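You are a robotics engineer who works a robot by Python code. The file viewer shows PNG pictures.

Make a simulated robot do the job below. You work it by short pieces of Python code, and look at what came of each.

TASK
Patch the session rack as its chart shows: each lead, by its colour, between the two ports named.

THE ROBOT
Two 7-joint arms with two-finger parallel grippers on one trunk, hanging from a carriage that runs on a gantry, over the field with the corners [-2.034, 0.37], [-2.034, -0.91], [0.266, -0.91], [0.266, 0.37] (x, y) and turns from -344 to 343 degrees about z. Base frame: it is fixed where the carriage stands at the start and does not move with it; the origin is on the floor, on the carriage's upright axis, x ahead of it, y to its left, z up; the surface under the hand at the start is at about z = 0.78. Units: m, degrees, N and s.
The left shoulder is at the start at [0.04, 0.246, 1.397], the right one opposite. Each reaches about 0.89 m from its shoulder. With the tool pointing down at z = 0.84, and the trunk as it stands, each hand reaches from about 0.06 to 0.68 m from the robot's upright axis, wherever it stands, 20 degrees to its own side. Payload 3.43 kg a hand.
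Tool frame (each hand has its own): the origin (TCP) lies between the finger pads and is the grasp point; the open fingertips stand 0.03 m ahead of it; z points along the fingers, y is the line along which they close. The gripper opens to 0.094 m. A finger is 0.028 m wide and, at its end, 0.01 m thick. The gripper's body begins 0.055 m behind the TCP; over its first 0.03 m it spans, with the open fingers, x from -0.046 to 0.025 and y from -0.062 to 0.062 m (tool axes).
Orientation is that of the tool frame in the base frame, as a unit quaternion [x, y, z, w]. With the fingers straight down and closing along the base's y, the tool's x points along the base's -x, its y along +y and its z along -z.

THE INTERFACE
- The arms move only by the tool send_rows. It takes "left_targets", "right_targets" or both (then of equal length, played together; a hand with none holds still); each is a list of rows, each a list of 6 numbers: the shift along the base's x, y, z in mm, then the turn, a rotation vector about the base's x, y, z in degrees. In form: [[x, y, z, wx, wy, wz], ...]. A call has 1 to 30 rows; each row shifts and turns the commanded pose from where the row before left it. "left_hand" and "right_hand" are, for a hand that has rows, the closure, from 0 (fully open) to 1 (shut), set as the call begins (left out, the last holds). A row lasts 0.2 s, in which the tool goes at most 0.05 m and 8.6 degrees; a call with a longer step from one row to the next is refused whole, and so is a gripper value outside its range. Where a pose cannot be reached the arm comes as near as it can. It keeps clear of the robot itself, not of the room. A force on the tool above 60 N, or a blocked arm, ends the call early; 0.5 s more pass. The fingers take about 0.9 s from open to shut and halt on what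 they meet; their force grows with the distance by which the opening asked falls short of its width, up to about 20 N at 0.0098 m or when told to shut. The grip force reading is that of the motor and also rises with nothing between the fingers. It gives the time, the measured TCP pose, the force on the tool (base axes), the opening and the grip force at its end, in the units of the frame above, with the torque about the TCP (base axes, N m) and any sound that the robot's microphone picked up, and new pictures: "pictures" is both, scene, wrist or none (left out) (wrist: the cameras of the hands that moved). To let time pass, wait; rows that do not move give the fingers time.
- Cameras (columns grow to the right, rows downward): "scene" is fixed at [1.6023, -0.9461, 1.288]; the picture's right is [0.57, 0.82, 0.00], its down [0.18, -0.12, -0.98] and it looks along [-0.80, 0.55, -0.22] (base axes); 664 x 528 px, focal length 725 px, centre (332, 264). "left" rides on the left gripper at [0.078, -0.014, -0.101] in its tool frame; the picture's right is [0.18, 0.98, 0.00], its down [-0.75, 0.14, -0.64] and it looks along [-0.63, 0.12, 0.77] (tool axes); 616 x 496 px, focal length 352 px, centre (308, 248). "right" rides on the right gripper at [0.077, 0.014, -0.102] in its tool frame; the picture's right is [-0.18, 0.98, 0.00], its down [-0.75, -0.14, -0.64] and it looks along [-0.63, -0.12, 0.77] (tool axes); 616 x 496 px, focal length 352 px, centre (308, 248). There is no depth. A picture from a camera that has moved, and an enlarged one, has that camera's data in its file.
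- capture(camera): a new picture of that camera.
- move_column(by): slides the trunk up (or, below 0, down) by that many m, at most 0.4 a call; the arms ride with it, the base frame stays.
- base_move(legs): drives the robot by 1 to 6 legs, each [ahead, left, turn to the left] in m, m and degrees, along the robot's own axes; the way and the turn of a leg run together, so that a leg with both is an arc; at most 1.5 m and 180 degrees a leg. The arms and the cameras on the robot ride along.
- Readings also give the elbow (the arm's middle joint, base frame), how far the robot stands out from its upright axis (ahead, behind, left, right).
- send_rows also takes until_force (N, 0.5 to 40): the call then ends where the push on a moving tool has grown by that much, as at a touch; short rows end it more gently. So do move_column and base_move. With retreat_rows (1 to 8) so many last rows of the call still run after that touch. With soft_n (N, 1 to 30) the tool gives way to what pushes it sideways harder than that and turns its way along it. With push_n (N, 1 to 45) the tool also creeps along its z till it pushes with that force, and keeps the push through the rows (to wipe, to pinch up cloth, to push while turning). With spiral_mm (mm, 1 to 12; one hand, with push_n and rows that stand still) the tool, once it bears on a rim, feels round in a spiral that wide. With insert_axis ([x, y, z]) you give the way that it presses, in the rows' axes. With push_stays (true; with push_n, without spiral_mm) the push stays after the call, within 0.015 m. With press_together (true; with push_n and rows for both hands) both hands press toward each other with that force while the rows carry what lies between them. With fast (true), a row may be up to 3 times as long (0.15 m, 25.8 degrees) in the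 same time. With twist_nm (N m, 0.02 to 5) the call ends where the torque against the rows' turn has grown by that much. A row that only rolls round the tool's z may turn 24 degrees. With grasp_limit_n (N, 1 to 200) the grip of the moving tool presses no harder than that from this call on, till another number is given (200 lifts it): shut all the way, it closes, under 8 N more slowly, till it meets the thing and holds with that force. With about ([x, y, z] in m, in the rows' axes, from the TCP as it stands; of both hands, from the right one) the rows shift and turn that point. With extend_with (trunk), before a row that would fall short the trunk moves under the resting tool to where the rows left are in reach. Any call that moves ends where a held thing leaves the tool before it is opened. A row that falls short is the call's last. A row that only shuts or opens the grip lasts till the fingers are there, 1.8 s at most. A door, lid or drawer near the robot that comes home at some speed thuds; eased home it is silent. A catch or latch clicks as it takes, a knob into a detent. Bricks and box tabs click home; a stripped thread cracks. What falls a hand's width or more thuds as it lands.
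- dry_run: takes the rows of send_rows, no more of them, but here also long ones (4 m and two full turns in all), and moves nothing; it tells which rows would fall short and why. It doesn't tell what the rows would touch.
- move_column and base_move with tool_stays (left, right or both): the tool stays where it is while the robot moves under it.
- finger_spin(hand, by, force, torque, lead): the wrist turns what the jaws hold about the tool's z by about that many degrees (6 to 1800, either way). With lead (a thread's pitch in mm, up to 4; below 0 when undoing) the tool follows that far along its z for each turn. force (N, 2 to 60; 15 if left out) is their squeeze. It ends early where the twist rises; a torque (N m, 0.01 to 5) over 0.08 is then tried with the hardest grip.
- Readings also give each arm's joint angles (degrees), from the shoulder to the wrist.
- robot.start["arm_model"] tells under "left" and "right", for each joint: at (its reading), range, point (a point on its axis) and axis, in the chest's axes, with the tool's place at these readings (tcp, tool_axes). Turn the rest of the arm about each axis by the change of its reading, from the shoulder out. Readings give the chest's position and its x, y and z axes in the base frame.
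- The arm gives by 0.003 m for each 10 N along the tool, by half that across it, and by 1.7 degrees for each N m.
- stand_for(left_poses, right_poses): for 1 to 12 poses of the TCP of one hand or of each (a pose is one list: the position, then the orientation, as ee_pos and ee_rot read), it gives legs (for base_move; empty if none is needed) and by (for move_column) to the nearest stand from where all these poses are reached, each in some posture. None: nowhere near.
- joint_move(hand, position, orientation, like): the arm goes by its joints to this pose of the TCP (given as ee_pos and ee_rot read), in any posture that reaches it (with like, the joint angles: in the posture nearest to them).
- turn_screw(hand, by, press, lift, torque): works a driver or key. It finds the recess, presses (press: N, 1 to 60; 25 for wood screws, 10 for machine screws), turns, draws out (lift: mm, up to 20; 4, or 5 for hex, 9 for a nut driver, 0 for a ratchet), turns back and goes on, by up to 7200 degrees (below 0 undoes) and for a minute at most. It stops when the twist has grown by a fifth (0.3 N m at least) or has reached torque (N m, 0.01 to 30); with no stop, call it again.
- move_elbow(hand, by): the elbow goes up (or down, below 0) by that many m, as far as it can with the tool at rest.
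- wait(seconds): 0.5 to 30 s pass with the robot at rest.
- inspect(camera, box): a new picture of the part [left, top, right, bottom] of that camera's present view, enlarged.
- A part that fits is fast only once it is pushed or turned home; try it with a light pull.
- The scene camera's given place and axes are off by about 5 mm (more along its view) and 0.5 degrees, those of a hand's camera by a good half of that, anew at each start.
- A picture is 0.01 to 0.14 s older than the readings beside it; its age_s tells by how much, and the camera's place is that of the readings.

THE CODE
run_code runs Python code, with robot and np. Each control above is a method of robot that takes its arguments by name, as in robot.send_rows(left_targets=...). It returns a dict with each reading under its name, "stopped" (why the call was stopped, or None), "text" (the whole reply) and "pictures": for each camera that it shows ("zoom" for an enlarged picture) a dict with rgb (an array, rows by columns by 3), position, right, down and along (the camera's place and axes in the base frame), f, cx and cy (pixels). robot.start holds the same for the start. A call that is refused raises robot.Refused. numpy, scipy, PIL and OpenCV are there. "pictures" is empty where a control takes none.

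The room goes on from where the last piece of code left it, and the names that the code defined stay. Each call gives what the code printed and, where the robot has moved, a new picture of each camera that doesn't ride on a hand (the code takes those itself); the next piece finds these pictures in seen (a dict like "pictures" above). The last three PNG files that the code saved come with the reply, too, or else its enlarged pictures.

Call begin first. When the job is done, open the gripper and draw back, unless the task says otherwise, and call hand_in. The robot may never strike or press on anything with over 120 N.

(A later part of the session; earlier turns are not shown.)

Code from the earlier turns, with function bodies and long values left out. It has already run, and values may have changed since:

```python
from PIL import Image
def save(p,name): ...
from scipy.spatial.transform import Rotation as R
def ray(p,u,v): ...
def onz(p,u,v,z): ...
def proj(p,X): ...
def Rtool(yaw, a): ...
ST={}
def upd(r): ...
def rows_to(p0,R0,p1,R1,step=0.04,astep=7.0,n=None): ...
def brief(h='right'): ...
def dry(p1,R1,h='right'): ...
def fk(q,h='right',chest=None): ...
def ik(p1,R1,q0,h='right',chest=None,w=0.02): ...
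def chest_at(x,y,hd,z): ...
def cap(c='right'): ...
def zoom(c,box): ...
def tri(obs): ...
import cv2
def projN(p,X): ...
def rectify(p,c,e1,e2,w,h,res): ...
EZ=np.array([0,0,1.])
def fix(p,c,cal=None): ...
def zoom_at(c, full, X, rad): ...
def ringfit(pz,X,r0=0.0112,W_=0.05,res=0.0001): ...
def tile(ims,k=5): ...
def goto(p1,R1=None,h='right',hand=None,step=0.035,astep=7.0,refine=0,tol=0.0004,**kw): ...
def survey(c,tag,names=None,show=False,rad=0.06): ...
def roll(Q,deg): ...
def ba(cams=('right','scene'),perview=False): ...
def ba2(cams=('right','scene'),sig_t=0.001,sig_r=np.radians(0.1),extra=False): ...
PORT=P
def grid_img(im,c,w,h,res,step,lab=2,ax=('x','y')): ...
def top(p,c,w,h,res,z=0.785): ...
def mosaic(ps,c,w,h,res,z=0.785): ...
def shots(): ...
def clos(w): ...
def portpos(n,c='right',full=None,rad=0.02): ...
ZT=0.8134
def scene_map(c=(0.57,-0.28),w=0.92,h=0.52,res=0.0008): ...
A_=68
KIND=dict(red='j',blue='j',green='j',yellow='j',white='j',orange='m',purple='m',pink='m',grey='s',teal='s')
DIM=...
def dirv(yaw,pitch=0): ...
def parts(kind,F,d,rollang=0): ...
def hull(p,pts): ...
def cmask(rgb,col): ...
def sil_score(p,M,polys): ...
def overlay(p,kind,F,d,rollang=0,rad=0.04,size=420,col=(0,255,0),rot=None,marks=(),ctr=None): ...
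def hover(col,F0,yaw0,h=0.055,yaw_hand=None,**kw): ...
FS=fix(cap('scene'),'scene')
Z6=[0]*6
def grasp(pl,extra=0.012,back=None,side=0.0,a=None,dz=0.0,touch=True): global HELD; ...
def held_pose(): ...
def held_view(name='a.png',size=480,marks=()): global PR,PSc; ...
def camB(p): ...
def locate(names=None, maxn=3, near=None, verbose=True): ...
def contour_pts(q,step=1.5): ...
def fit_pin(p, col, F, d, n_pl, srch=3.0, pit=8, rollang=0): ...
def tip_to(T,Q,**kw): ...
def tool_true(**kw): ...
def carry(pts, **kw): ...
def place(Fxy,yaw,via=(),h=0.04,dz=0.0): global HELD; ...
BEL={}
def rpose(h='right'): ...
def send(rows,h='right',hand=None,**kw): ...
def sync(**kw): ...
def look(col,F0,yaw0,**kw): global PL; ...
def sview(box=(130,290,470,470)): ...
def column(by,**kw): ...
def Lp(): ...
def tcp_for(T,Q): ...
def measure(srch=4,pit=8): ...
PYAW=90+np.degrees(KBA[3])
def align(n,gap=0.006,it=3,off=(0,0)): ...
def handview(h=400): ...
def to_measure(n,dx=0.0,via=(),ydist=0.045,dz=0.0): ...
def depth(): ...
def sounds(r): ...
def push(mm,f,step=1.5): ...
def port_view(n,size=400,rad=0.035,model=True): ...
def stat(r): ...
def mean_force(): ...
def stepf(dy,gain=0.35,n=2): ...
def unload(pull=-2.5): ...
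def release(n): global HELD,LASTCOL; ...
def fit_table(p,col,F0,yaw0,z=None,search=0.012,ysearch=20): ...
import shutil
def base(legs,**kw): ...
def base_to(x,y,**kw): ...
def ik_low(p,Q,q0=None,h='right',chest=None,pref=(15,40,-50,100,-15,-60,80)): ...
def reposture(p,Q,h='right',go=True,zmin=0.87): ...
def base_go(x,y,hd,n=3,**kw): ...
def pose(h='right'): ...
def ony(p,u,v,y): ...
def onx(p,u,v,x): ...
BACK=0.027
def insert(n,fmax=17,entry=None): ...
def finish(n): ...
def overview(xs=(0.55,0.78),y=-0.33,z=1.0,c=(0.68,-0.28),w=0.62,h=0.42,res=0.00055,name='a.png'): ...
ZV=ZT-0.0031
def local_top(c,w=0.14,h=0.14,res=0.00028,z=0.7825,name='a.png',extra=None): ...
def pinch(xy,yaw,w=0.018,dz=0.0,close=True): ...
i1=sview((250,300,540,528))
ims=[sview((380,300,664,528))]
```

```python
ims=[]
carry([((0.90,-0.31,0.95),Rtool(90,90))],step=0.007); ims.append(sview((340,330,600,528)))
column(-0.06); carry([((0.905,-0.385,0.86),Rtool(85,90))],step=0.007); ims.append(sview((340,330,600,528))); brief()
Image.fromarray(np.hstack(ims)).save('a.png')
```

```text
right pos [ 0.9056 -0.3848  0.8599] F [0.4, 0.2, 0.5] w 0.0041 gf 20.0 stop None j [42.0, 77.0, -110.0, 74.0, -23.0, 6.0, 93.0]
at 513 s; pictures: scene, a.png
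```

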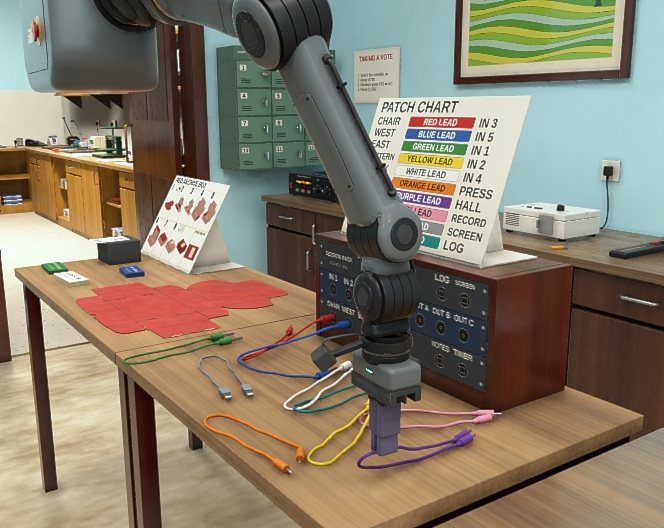

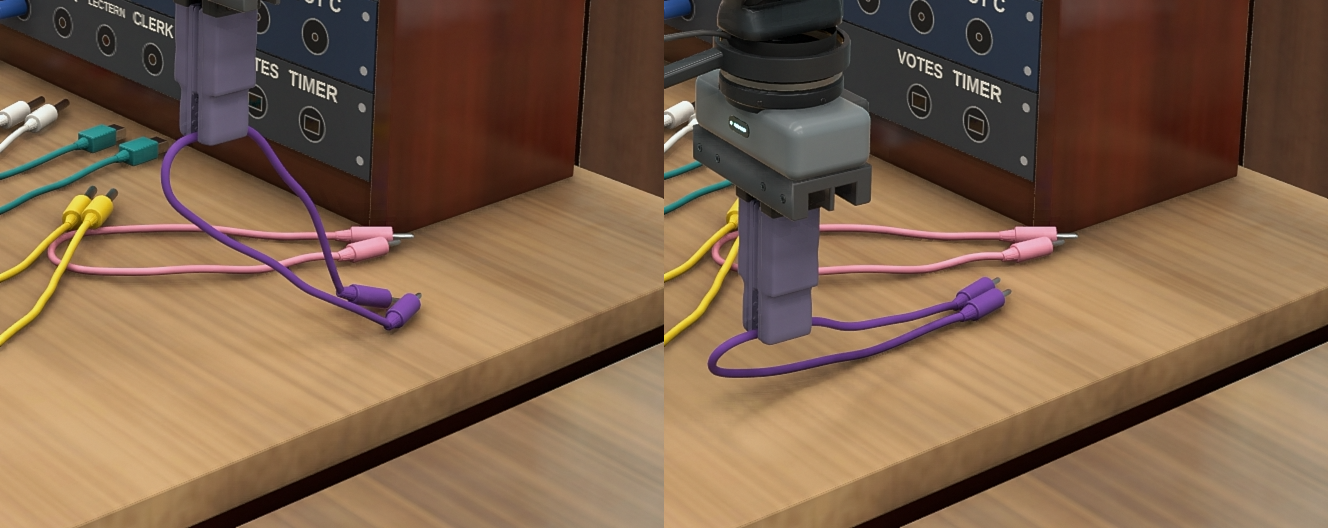

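```python
carry([((0.905,-0.43,0.83),Rtool(88,90))],step=0.007)
r=send([[0,0,-2,0,0,0]]*11,until_force=2.0); brief(); send([[0,0,0.5,0,0,0]])
send([Z6]*3,hand=clos(0.016)); send([[0,0,10,0,0,0]]*3)
goto(np.array([0.89,-0.33,0.93]),Rtool(90,90),hand=clos(0.09))
local_top((0.89,-0.27),w=0.2,h=0.2,res=0.0004,extra=sview((280,350,560,528)))
```

```text
right pos [ 0.9045 -0.4305  0.8126] F [0.1, -0.9, 0.5] w 0.0041 gf 20.0 stop stopped in row 11 (right hand): the force on the tool changed by as much as was asked; the commanded pose now lies on the row's line, as far along as the tool got j [32.0, 72.0, -111.0, 66.0, -13.0, 8.0, 92.0]
at 523 s; pictures: scene, a.png
```

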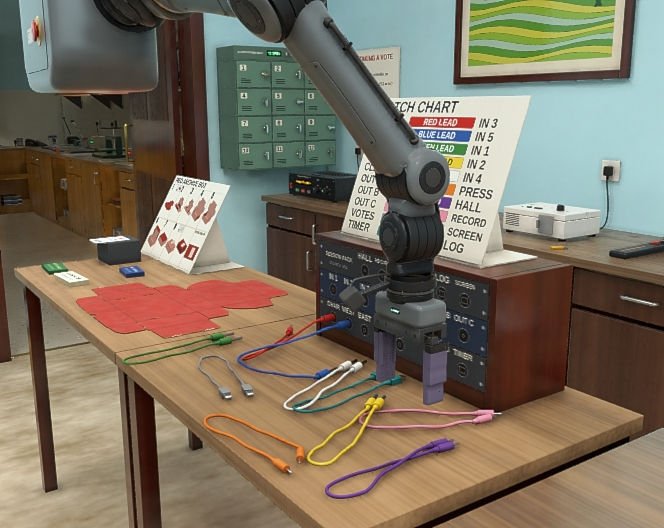

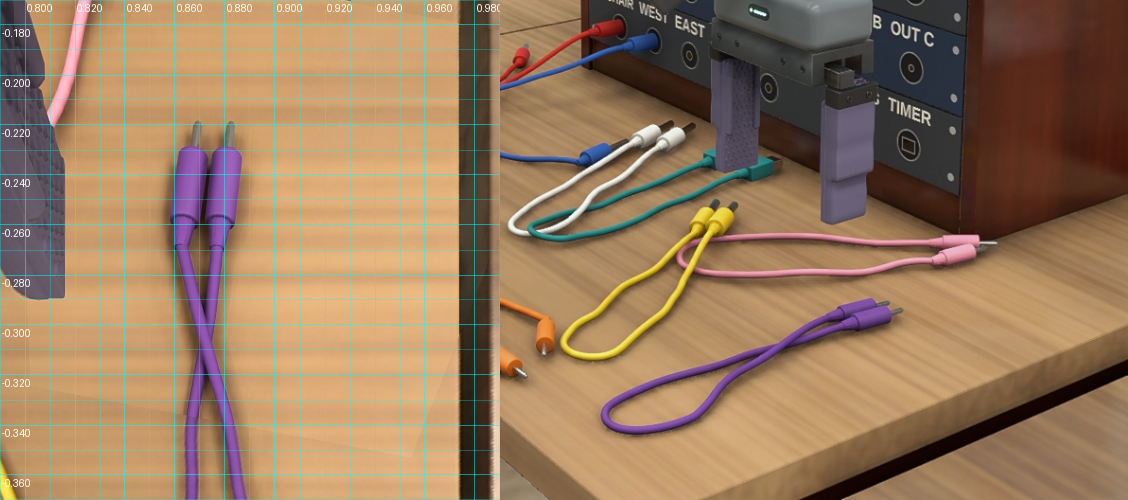

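```python
goto(np.array([0.80,-0.26,1.02]),Rtool(92,75))
base_to(0.262,-0.665); column(1.38-ST['chest position'][2]); 
reposture((0.68,-0.22,0.93),Rtool(90,A_))
hover('teal',(0.627,-0.133),90)
```

```text
base [0.2633, -0.6682, 85.6] None
repost [ 40.  67. -64. 102. -49. -28. 103.] 0.0 35 elbow [ 0.82 -0.56  1.27] dev 0.013 ymax -0.22 zmin 0.928
right pos [ 0.6814 -0.2197  0.9298] F [0.2, -0.7, 0.6] w 0.0903 gf 0.1 stop None j [39.0, 67.0, -63.0, 101.0, -49.0, -29.0, 102.0]
locate ['LECTERN', 'TIMER'] [-0.04  0.61  0.6 ] [0.11, 0.12]
plug teal [ 0.6268 -0.1324  0.7868] 93.8 q 0.71
right pos [ 0.6248 -0.1674  0.8686] F [-0.2, 0.1, -0.2] w 0.0606 gf 0.0 stop None j [40.0, 51.0, -65.0, 86.0, -45.0, -32.0, 96.0]
at 531 s; pictures: scene, a.png
```

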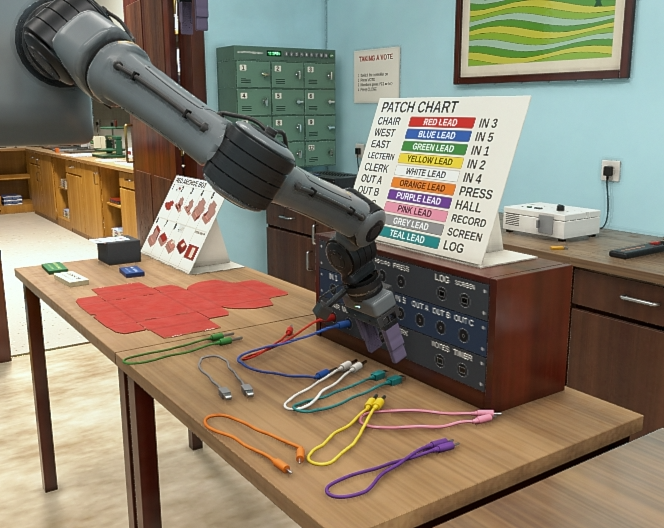

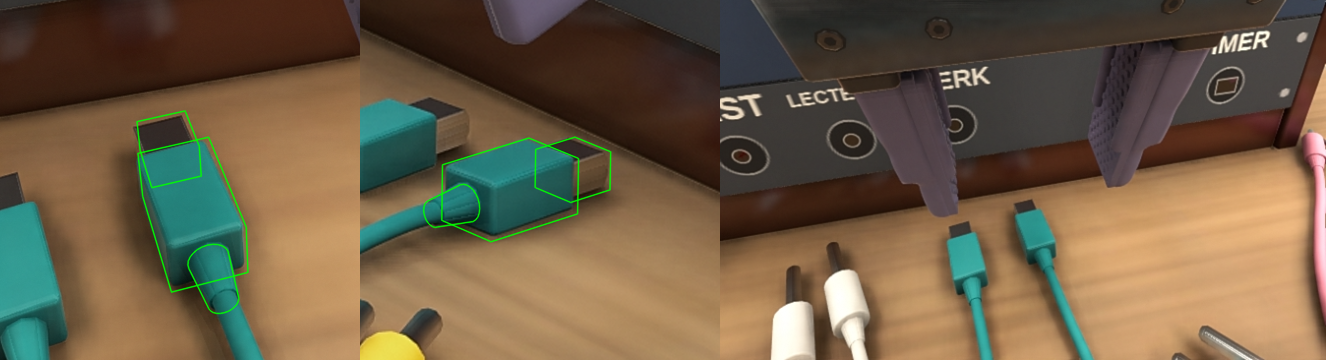

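```python
DIM['s'].update(rb=0.006,wb=0.0079,wp=0.006,rp=0.0045)
if grasp(PL):
    send([[0,-1,8,0,0,0]]*2)
    place((0.69,-0.14),78,h=0.018)
    hover('white',(0.529,-0.145),115)
```

```text
touch z 0.8135 True
right pos [ 0.6298 -0.1583  0.8139] F [0.1, 0.2, 0.5] w 0.0151 gf 19.8 stop None j [38.0, 46.0, -68.0, 74.0, -37.0, -28.0, 85.0]
right pos [ 0.6843 -0.1657  0.8126] F [-0.7, -0.2, 0.7] w 0.0151 gf 20.5 stop stopped in row 7 (right hand): the force on the tool changed by as much as was asked; the commanded pose now lies on the row's line, as far along as the tool got j [35.0, 48.0, -63.0, 73.0, -37.0, -30.0, 95.0]
locate ['LECTERN', 'EAST'] [-2.31  0.83  0.5 ] [0.07, 0.06]
plug white [ 0.5288 -0.1527  0.7878] 116.1 q 0.84
right pos [ 0.5386 -0.1754  0.8681] F [0.0, -0.8, 0.1] w 0.0602 gf 0.0 stop None j [40.0, 46.0, -66.0, 88.0, -47.0, -29.0, 77.0]
at 547 s; pictures: scene, a.png
```

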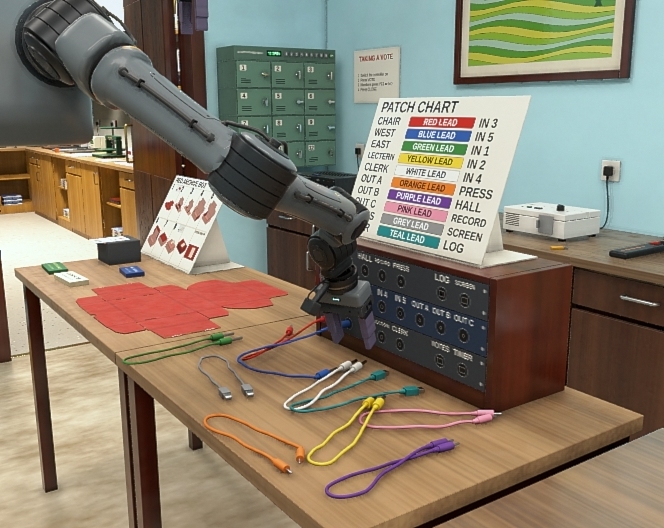

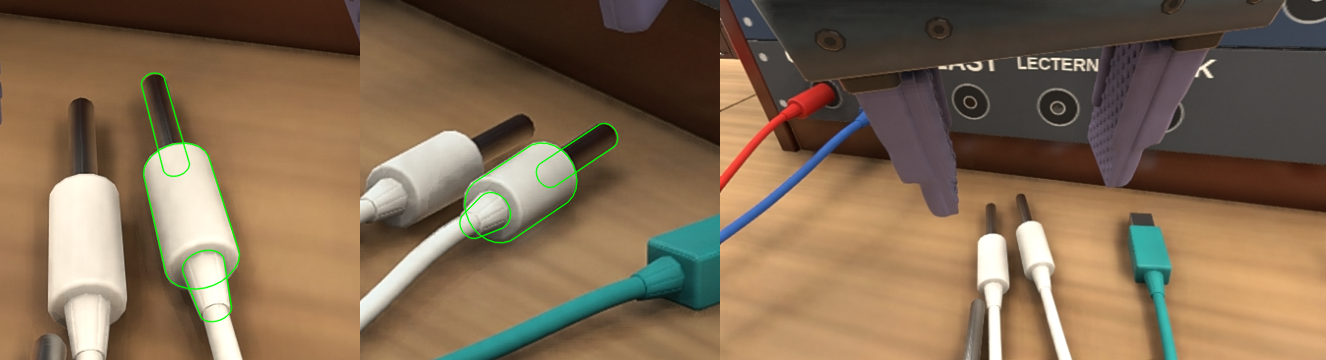

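```python
ok=grasp(PL,side=0.0077)
if ok:
    send([[0,-1,10,0,0,0]]*3); held_view('b.png',size=360)
    place((0.64,-0.155),88,h=0.03)
    goto(np.array([0.64,-0.30,0.98]),Rtool(95,88),hand=0)
    local_top((0.62,-0.25),w=0.26,h=0.28,res=0.0005)
else: Image.fromarray(handview()).save('a.png')
```

```text
touch z 0.8135 True
right pos [ 0.5506 -0.1741  0.8139] F [0.4, 0.3, 1.6] w 0.0137 gf 20.5 stop None j [39.0, 43.0, -70.0, 78.0, -39.0, -24.0, 70.0]
right pos [ 0.6398 -0.1813  0.8141] F [-0.1, 0.3, 0.6] w 0.0137 gf 20.2 stop stopped in row 7 (right hand): the force on the tool changed by as much as was asked; the commanded pose now lies on the row's line, as far along as the tool got j [34.0, 49.0, -64.0, 80.0, -37.0, -31.0, 90.0]
at 564 s; pictures: scene, b.png, a.png
```

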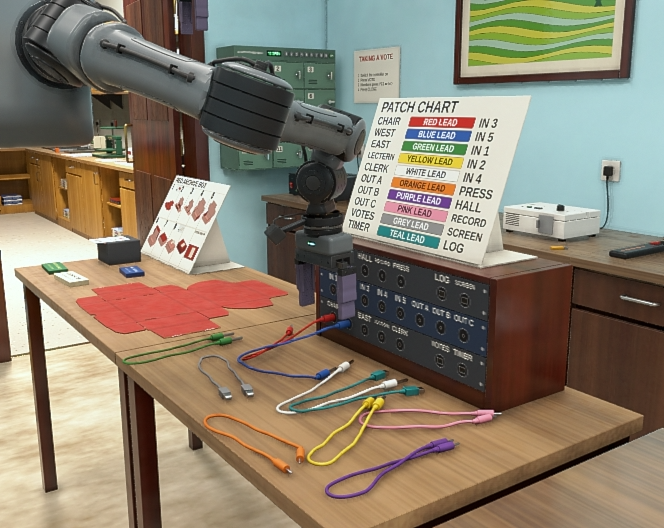

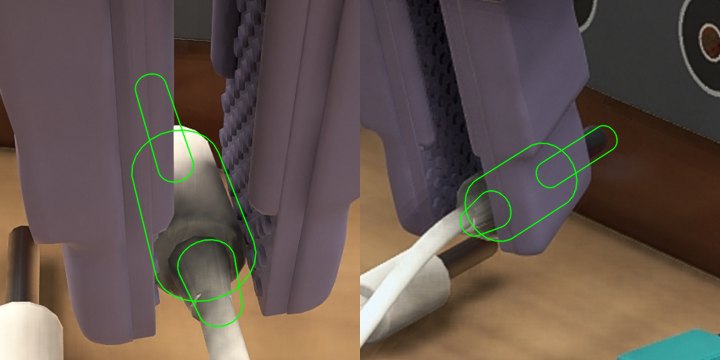

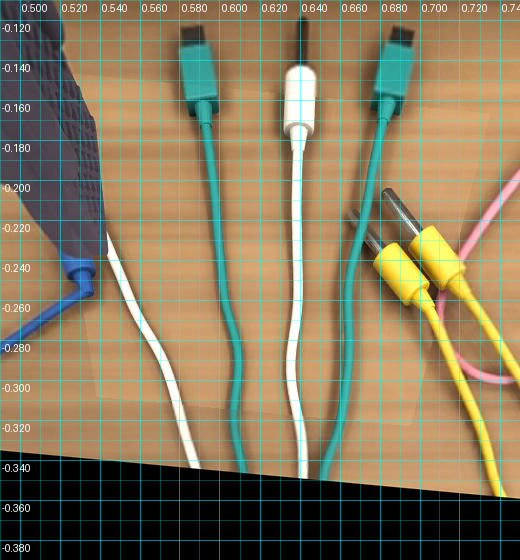

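```python
pinch((0.756,-0.335),118,w=0.058)
carry([((0.757,-0.33,0.93),Rtool(118,90))],step=0.01); i1=sview((280,330,560,528))
carry([((0.81,-0.30,0.93),Rtool(98,90))],step=0.01); i2=sview((280,330,560,528)); brief()
Image.fromarray(np.hstack([i1,i2])).save('a.png')
```

```text
touch z 0.8098 True
right pos [ 0.7572 -0.3356  0.8103] F [-0.7, -0.4, 0.4] w 0.0072 gf 20.1 stop None j [40.0, 64.0, -78.0, 82.0, -53.0, -15.0, 68.0]
right pos [ 0.8096 -0.2999  0.93  ] F [1.1, 0.3, -0.5] w 0.0072 gf 20.1 stop None j [48.0, 72.0, -69.0, 86.0, -70.0, -11.0, 87.0]
at 578 s; pictures: scene, a.png
```

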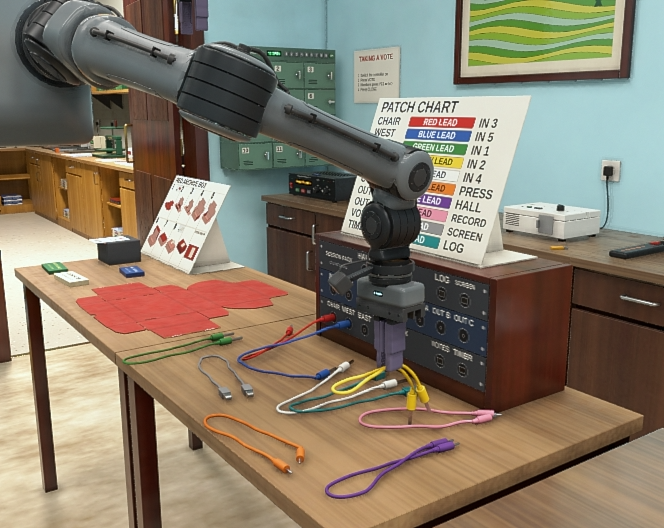

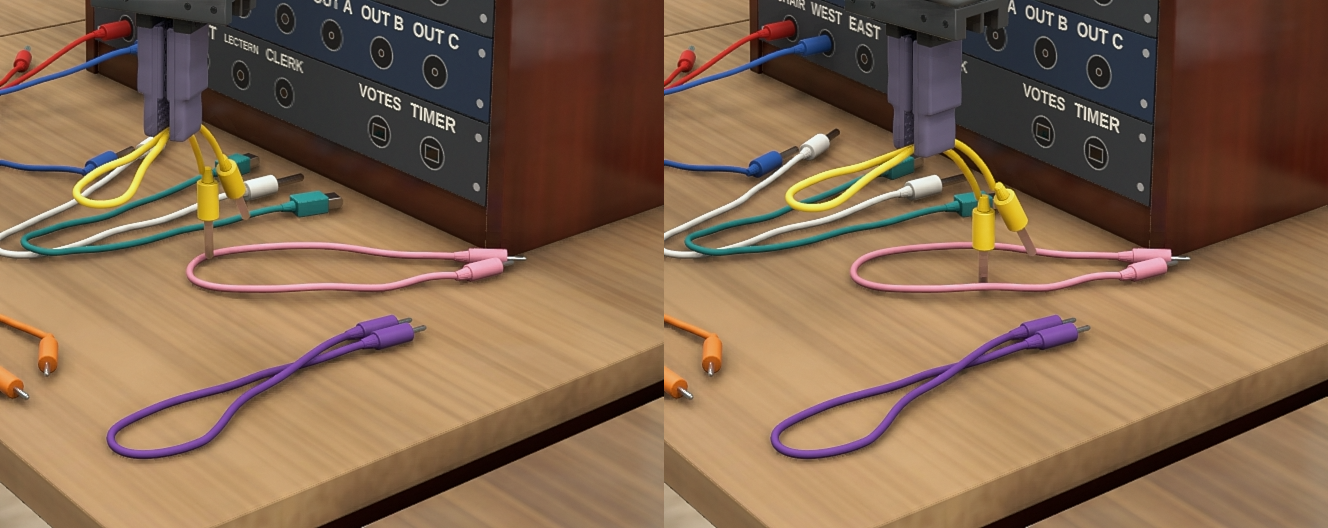

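```python
carry([((0.81,-0.30,0.965),Rtool(98,90))],step=0.01)
base_to(0.262,-0.60)
carry([((0.925,-0.235,0.96),Rtool(92,90))],step=0.01); upd(robot.wait(seconds=2)); brief()
carry([((0.925,-0.24,0.925),Rtool(92,90)),((0.925,-0.29,0.88),Rtool(90,90)),((0.925,-0.335,0.83),Rtool(90,90))],step=0.006)
i1=sview((340,330,600,528))
r=send([[0,0,-2,0,0,0]]*11,until_force=2.0); brief(); send([[0,0,0.5,0,0,0]])
send([Z6]*3,hand=clos(0.04)); send([[0,0,10,0,0,0]]*3)
goto(np.array([0.90,-0.32,0.93]),Rtool(90,90),hand=clos(0.09))
local_top((0.90,-0.26),w=0.16,h=0.2,res=0.0004,extra=sview((340,330,600,528)))
```

```text
base [0.2633, -0.5991, 85.5] None
right pos [ 0.9245 -0.2356  0.9598] F [0.0, 0.2, -0.1] w 0.0072 gf 20.2 stop None j [52.0, 72.0, -66.0, 65.0, -73.0, -4.0, 73.0]
right pos [ 0.9256 -0.3364  0.8109] F [0.3, 0.1, 0.6] w 0.0072 gf 20.1 stop stopped in row 11 (right hand): the force on the tool changed by as much as was asked; the commanded pose now lies on the row's line, as far along as the tool got j [29.0, 72.0, -70.0, 63.0, -47.0, 2.0, 74.0]
at 607 s; pictures: scene, a.png
```

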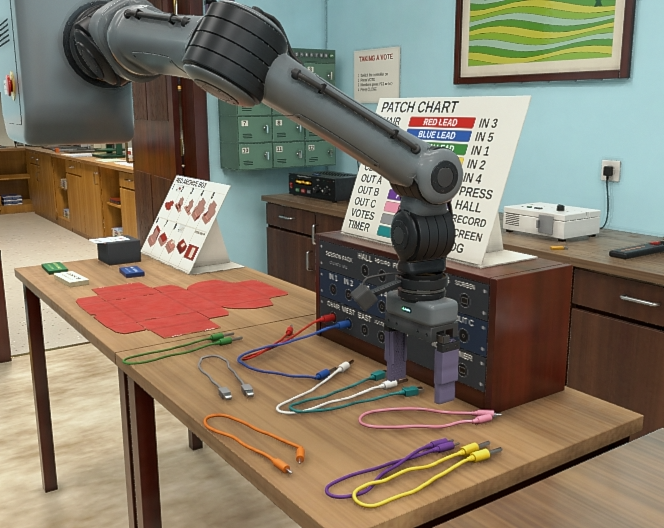

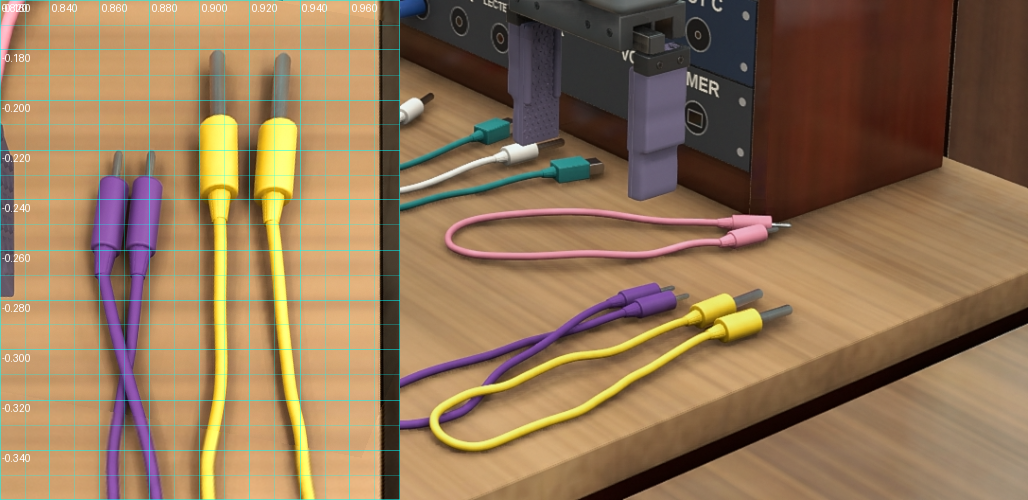

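```python
goto(np.array([0.78,-0.22,0.94]),Rtool(85,75)); base_to(0.262,-0.665)
hover('teal',(0.69,-0.138),78)
shutil.copy('a.png','b.png')
if np.linalg.norm(PL['F'][:2]-[0.69,-0.138])<0.008 and grasp(PL):
    send([[0,-1,8,0,0,0]]*2); place((0.748,-0.145),75,h=0.018)
    hover('teal',(0.589,-0.134),93)
```

```text
base [0.2631, -0.6686, 85.5] None
locate ['VOTES', 'CLERK'] [ 0.94 -0.55 -0.58] [0.03, 0.04]
plug teal [ 0.6877 -0.1418  0.7863] 75.7 q 0.85
right pos [ 0.6842 -0.1701  0.8695] F [0.3, -0.1, 0.3] w 0.0598 gf 0.0 stop None j [37.0, 54.0, -61.0, 83.0, -46.0, -33.0, 103.0]
touch z 0.8128 True
right pos [ 0.68   -0.1673  0.8132] F [-0.2, 0.0, 0.7] w 0.0149 gf 20.4 stop None j [36.0, 49.0, -65.0, 74.0, -37.0, -32.0, 99.0]
right pos [ 0.7405 -0.1712  0.813 ] F [-0.7, -1.4, 1.0] w 0.0149 gf 19.9 stop stopped in row 7 (right hand): the force on the tool changed by as much as was asked; the commanded pose now lies on the row's line, as far along as the tool got j [35.0, 51.0, -62.0, 69.0, -37.0, -26.0, 95.0]
locate ['CLERK', 'EAST'] [-0.16  0.94 -0.18] [0.08, 0.08]
plug teal [ 0.5875 -0.1397  0.7863] 104.6 q 0.76
right pos [ 0.5879 -0.1656  0.869 ] F [1.3, -0.6, 0.1] w 0.0601 gf 0.0 stop None j [38.0, 48.0, -63.0, 88.0, -46.0, -35.0, 95.0]
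at 627 s; pictures: scene, b.png, a.png
```

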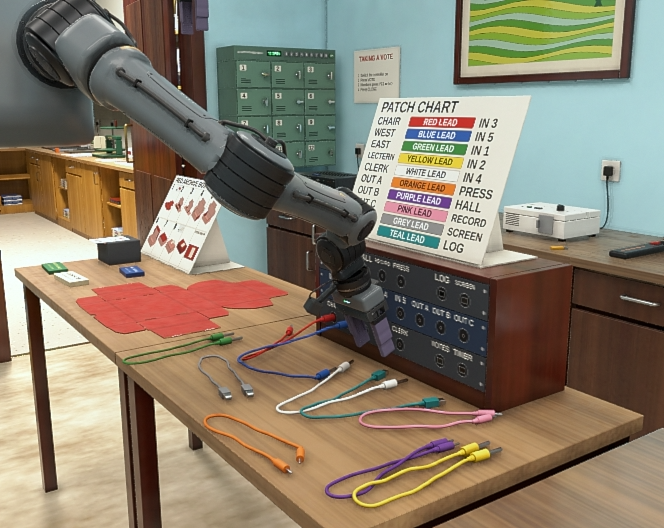

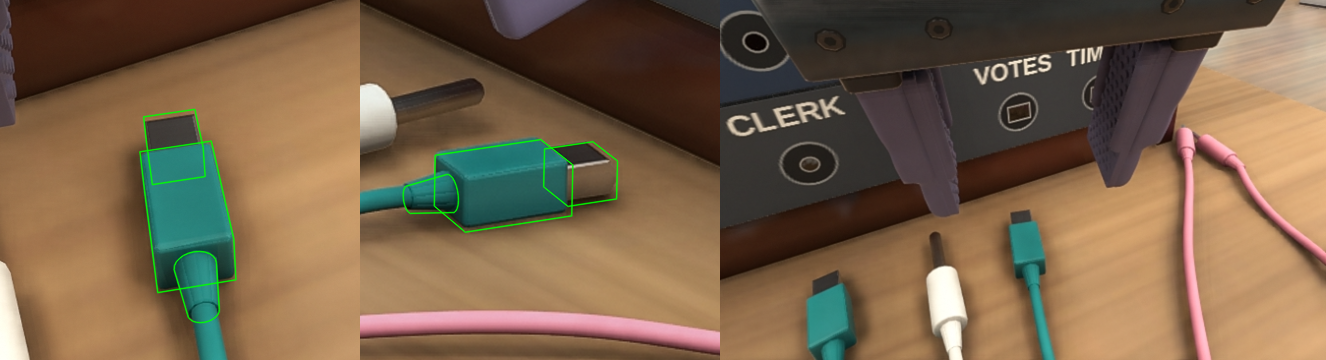

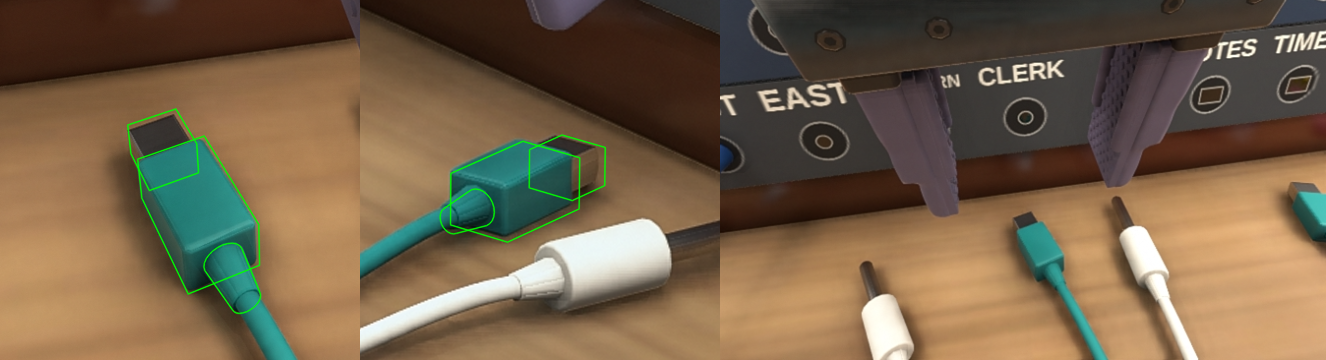

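```python
if grasp(PL):
    send([[0,-2,10,0,0,0]]*5)
    place((0.705,-0.138),86,via=[((0.72,-0.175,0.865),Rtool(88,A_))],h=0.025)
    hover('white',(0.505,-0.163),112)
    scene_map(c=(0.62,-0.28),w=0.72,h=0.46,res=0.0008).save('b.png')
```

```text
touch z 0.8123 True
right pos [ 0.5973 -0.1657  0.8127] F [0.1, 0.0, 0.3] w 0.0154 gf 20.0 stop None j [38.0, 46.0, -68.0, 77.0, -38.0, -25.0, 78.0]
right pos [ 0.7035 -0.1651  0.8123] F [-0.6, -0.4, 0.6] w 0.0153 gf 20.6 stop stopped in row 7 (right hand): the force on the tool changed by as much as was asked; the commanded pose now lies on the row's line, as far along as the tool got j [36.0, 50.0, -64.0, 71.0, -36.0, -24.0, 86.0]
locate ['EAST', 'CLERK'] [-2.4  -0.18 -0.44] [0.08, 0.09]
plug white [ 0.5133 -0.1719  0.7878] 118.3 q 0.82
right pos [ 0.5125 -0.1933  0.8681] F [0.4, -0.5, 0.2] w 0.0596 gf 0.1 stop None j [38.0, 46.0, -66.0, 93.0, -47.0, -35.0, 83.0]
at 644 s; pictures: scene, a.png, b.png
```

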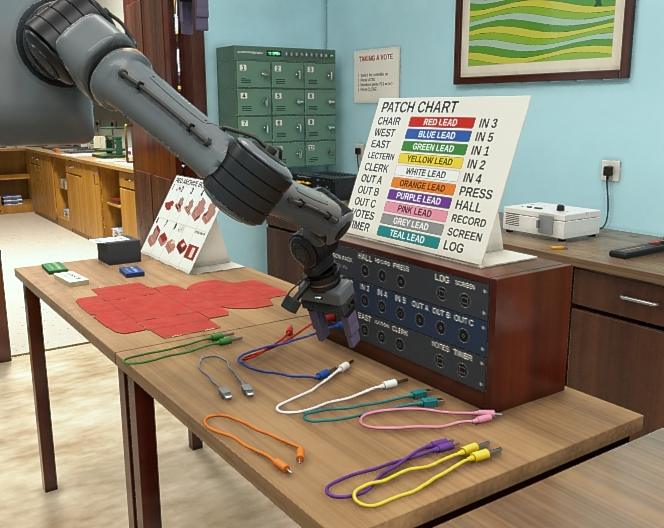

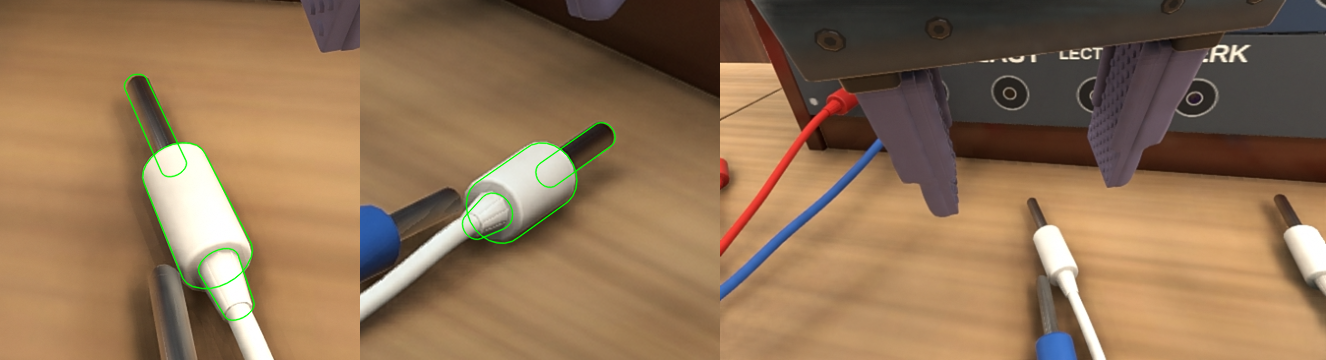

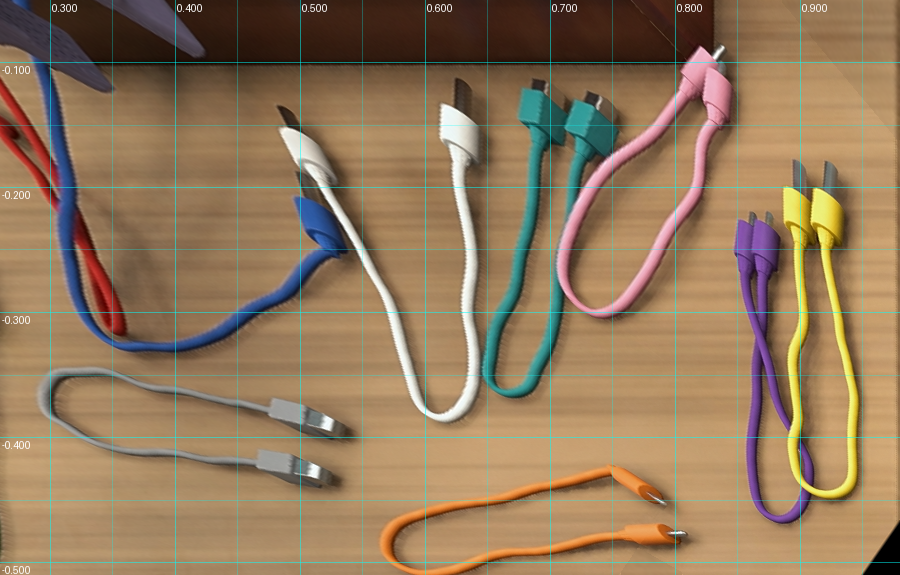

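```python
def grasp(pl,extra=0.012,back=None,side=0.0,a=None,dz=0.0,touch=True,slide=0.0,shift=0.0,high=0.024):
    global HELD
    kind=KIND[pl['col']]; D=DIM[kind]; w=2*D.get('wb',D['rb'])+extra; d=dirv(pl['yaw']); s=np.cross(d,EZ)
    Q=Rtool(pl['yaw'],A_ if a is None else a); p=pl['F']-d*(BACK if back is None else back)+s*(side+shift)+d*slide; p[2]=ZT+high+dz
    send([Z6]*2,hand=clos(w))
    goto(p,Q,step=0.02)
    p[2]=ZT+0.005+dz; r=goto(p,Q,step=0.005,until_force=4)
    if r['stopped']: brief(); return False
    if touch:
        b0=pose()[0]; r=send([[0,0,-1,0,0,0]]*9,until_force=2.0); zc=ST['right_ee_pos'][2]
        print('touch z',zc,bool(r['stopped']))
        if zc>ZT+dz+0.0025: print('too high'); return False
        send([[0,0,0.4,0,0,0]]); BEL['right']=np.array([b0[0],b0[1],ZT+dz])
    if slide or shift:
        n=int(np.ceil(np.hypot(slide,shift)/0.003)); send([[0,0,0.8,0,0,0]]+[list((-d*slide-s*shift)*1000/n)+[0,0,0]]*n+[[0,0,-0.8,0,0,0]])
    send([Z6]*3,hand=1.0); brief()
    p,Q=pose(); HELD=dict(col=pl['col'],Ft=Q.inv().apply(pl['F']-p)*[1,0,1],dt=Q.inv().apply(d))
    return True
if grasp(PL,slide=0.012):
    send([[0,0,10,0,0,0]]*4)
    to_measure('CLERK',dx=0.01); i1=measure(); i2=align('CLERK',it=4); brief()
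    Image.fromarray(np.hstack([i1,i2,handview()])).save('a.png')
```

```text
touch z 0.8139 True
right pos [ 0.5261 -0.1956  0.8134] F [-1.1, -0.9, -0.5] w 0.0152 gf 19.4 stop None j [36.0, 45.0, -70.0, 84.0, -38.0, -27.0, 70.0]
right pos [ 0.5723 -0.1975  0.8653] F [0.8, -0.1, -0.4] w 0.0152 gf 20.5 stop None j [31.0, 42.0, -53.0, 91.0, -58.0, -57.0, 133.0]
locate ['CLERK', 'LECTERN'] [ 0.79 -1.82 -0.64] [0.07, 0.08]
in hand: shift [-0.46  0.89  1.24] score 1.21 tilt 69.1 face ahead of finger/box mm 2.2 2.7
locate ['LECTERN', 'EAST'] [-0.4  -1.69 -0.66] [0.04, 0.06]
 tip err mm [ 2.1  -1.47  0.28] rot [-0.28  0.04 -0.16] 2
 tip err mm [ 0.37 -0.7   0.23] rot [-0.27  0.09 -0.26] 2
 tip err mm [-0.62  0.04 -0.72] rot [-0.26  0.03 -0.23] 2
 tip err mm [-0.57  0.34  0.55] rot [-0.21  0.06 -0.11] 2
right pos [ 0.5931 -0.1666  0.8644] F [0.6, 0.5, -0.5] w 0.0152 gf 20.2 stop None j [37.0, 47.0, -60.0, 87.0, -48.0, -37.0, 96.0]
at 661 s; pictures: scene, a.png
```

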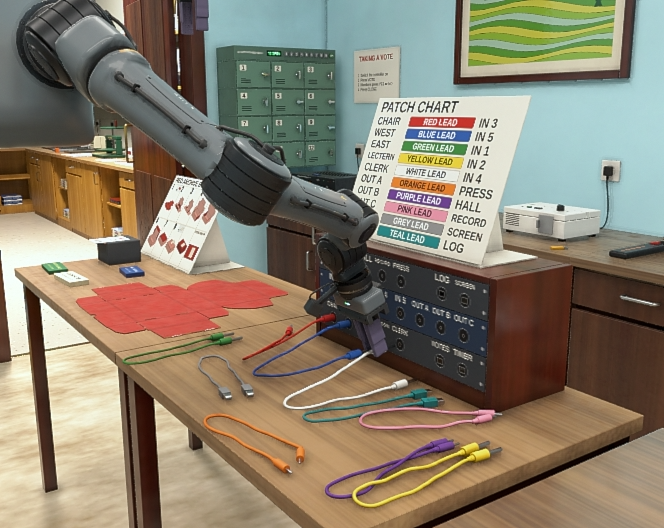

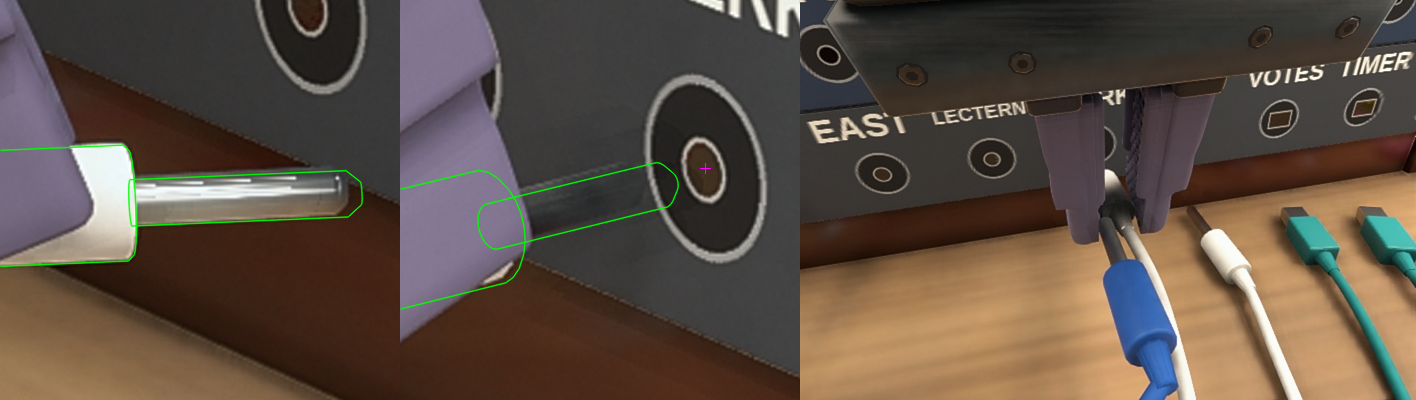

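```python
place((0.585,-0.155),92,via=[((0.59,-0.185,0.862),Rtool(92,A_))],h=0.025)
hover('white',(0.585,-0.155),92)
```

```text
right pos [ 0.5865 -0.1815  0.8148] F [0.3, -0.2, -0.3] w 0.0152 gf 20.2 stop stopped in row 7 (right hand): the force on the tool changed by as much as was asked; the commanded pose now lies on the row's line, as far along as the tool got j [33.0, 45.0, -64.0, 82.0, -37.0, -35.0, 88.0]
locate ['CLERK', 'EAST'] [-0.93 -0.65 -0.65] [0.02, 0.01]
plug white [ 0.5814 -0.1545  0.7878] 102.5 q 0.72
right pos [ 0.5843 -0.1867  0.8671] F [0.1, 0.1, 0.2] w 0.0606 gf 0.0 stop None j [34.0, 50.0, -60.0, 92.0, -47.0, -38.0, 96.0]
at 669 s; pictures: scene, a.png
```

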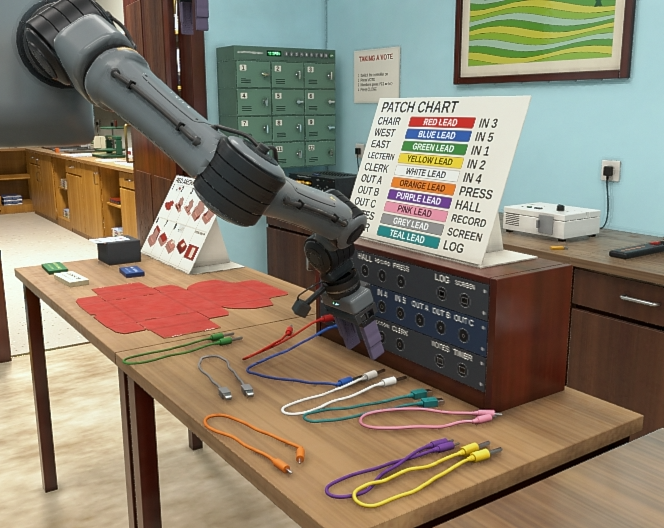

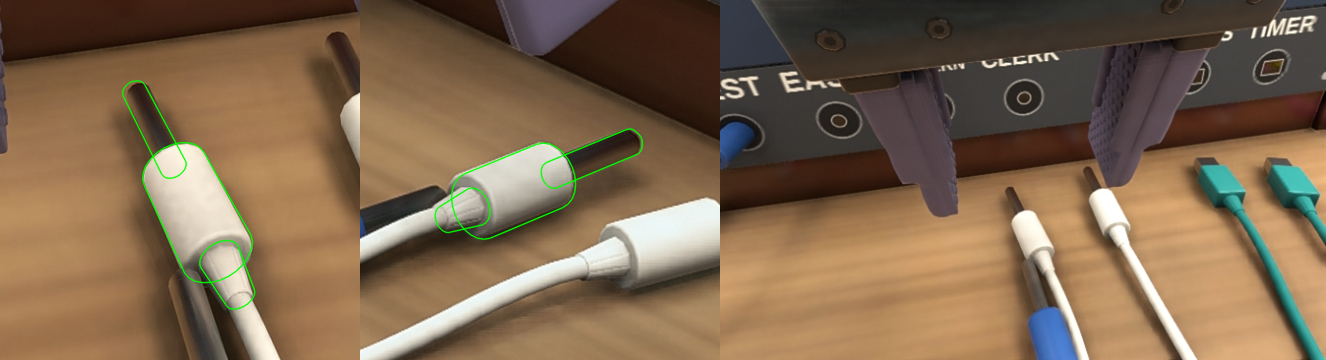

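```python
goto(np.array([0.56,-0.25,0.91]),Rtool(90,88),hand=0); brief()
local_top((0.555,-0.225),w=0.18,h=0.18,res=0.00035)
```

```text
right pos [ 0.5604 -0.2504  0.9099] F [-0.2, -0.4, -0.6] w 0.0939 gf 0.0 stop None j [45.0, 46.0, -63.0, 96.0, -82.0, -32.0, 125.0]
at 670 s; pictures: scene, a.png
```

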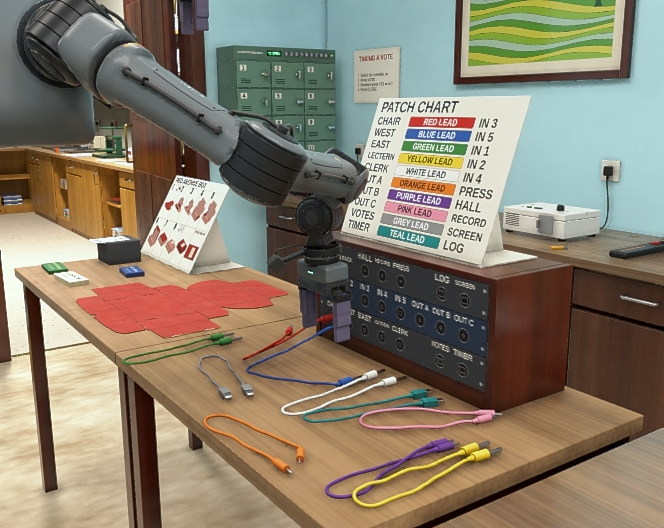

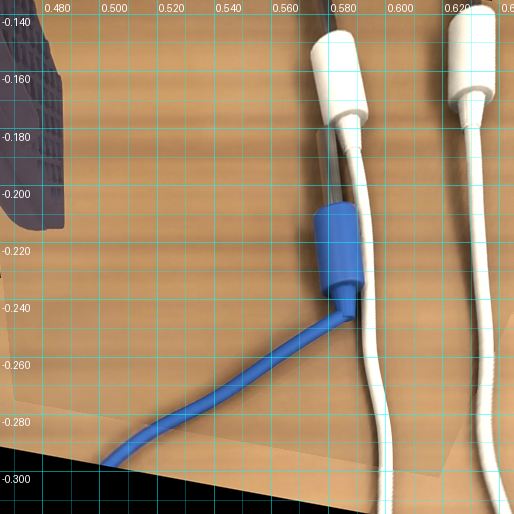

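```python
goto(np.array([0.555,-0.265,0.86]),Rtool(70,85))
print(dry(np.array([0.555,-0.265,0.812]),Rtool(52,90))[:120]); print(dry(np.array([0.495,-0.30,0.815]),Rtool(60,90))[:120])
pinch((0.555,-0.264),55,w=0.026)
carry([((0.495,-0.295,ZV+0.004),Rtool(62,90))],step=0.006); brief()
send([Z6]*3,hand=clos(0.02)); send([[0,0,12,0,0,0]]*4)
hover('white',(0.581,-0.1545),102)
```

```text
every row is in reach
every row is in reach
touch z 0.8106 True
right pos [ 0.5566 -0.2613  0.8111] F [-0.5, 0.2, -0.7] w 0.0042 gf 19.7 stop None j [40.0, 41.0, -70.0, 82.0, -67.0, -32.0, 147.0]
right pos [ 0.4951 -0.2954  0.8136] F [-0.2, 0.6, 0.0] w 0.0042 gf 20.1 stop None j [38.0, 38.0, -72.0, 89.0, -70.0, -38.0, 151.0]
locate ['CLERK', 'LECTERN'] [ 1.17  0.67 -0.24] [0.02, 0.03]
plug white [ 0.5844 -0.1508  0.7878] 96.8 q 0.84
right pos [ 0.5864 -0.1878  0.8688] F [0.5, 0.0, 0.7] w 0.0604 gf 0.0 stop None j [45.0, 53.0, -76.0, 92.0, -41.0, -29.0, 92.0]
at 692 s; pictures: scene, a.png
```

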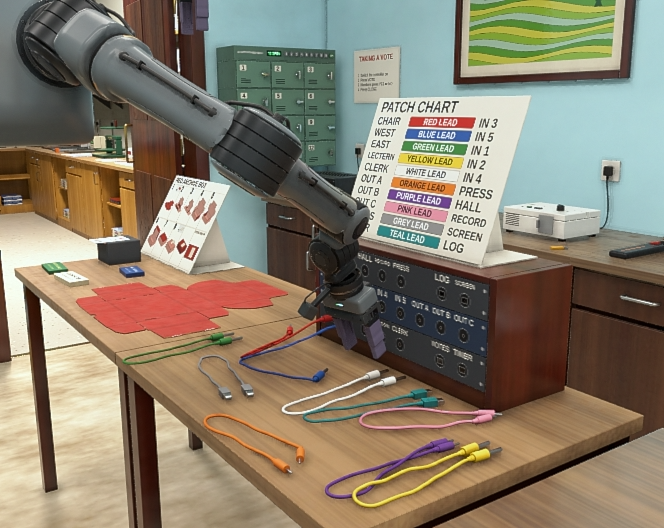

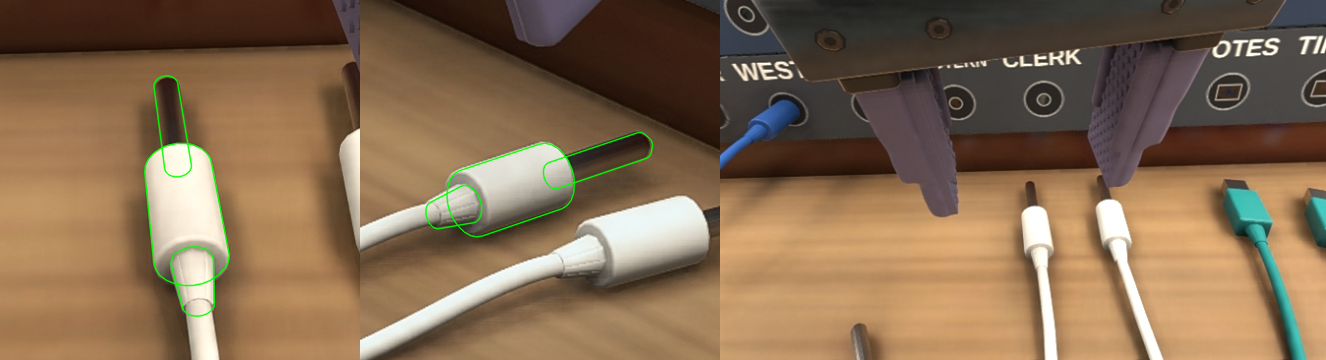

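```python
def align(n,gap=0.006,it=5,off=(0,0),tol=0.00045):
    Q=Rtool(PYAW,HELD['a']); T=PORT[n]+np.array([off[0],-gap,off[1]])
    goto(tcp_for(T,Q),Q,step=0.015)
    for i in range(it):
        p,Qt,C=sync(maxn=2,near=T,verbose=(i==0)); tip=p+Qt.apply(HELD['Ft']+HELD['dt']*Lp()); e=T-tip; rv=np.degrees((Q*Qt.inv()).as_rotvec())
        print(' tip err mm',(e*1000).round(2),'rot',rv.round(2),len(C['used']))
        if (abs(e[0])<tol and abs(e[2])<tol and np.linalg.norm(rv)<0.7) or i==it-1: break
        if np.linalg.norm(rv)<0.5: rv*=0
        g=np.where(np.abs(e)<tol*0.6,0,e)*0.8; g[1]=e[1] if abs(e[1])>0.0015 else 0
        dp=g-(R.from_rotvec(np.radians(rv)).apply(tip-p)-(tip-p))
        send([list(dp*1000)+list(rv),Z6])
    HELD['err']=e
    F=p+Qt.apply(HELD['Ft']); d=Qt.apply(HELD['dt']); ps=fix(zoom_at('scene',FS,PORT[n],0.04),'scene')
    return overlay(ps,KIND[HELD['col']],F,d,size=400,rad=0.026,ctr=F+d*Lp()*0.6,marks=[PORT[n]])
if grasp(PL):
    send([[0,-2,10,0,0,0]]*4)
    to_measure('CLERK',dx=0.01); i1=measure(); i2=align('CLERK'); brief()
    Image.fromarray(np.hstack([i1,i2,handview()])).save('a.png')
```

```text
touch z 0.8131 True
right pos [ 0.5876 -0.1776  0.8134] F [0.9, -0.6, 0.2] w 0.0136 gf 20.4 stop None j [43.0, 47.0, -79.0, 81.0, -34.0, -29.0, 91.0]
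right pos [ 0.5721 -0.1976  0.8649] F [-0.8, 0.2, -0.8] w 0.0135 gf 19.4 stop None j [39.0, 43.0, -65.0, 91.0, -57.0, -53.0, 140.0]
locate ['LECTERN'] [ 0.7  -1.08 -1.91] [0.02]
in hand: shift [-1.83  3.22 -0.51] score 1.37 tilt 67.7 face ahead of finger/box mm 1.0 3.7
locate ['LECTERN', 'EAST'] [0.27 0.   0.37] [0.01, 0.01]
 tip err mm [ 2.38 -0.1  -2.19] rot [ 0.01 -0.07 -0.08] 2
 tip err mm [ 0.78 -0.85 -0.69] rot [ 0.07 -0.18 -0.08] 2
 tip err mm [-0.03 -0.16 -0.03] rot [ 0.02  0.03 -0.07] 2
right pos [ 0.5926 -0.1654  0.8616] F [0.2, 0.1, 0.6] w 0.0135 gf 19.7 stop None j [44.0, 49.0, -74.0, 87.0, -43.0, -33.0, 101.0]
at 705 s; pictures: scene, a.png
```

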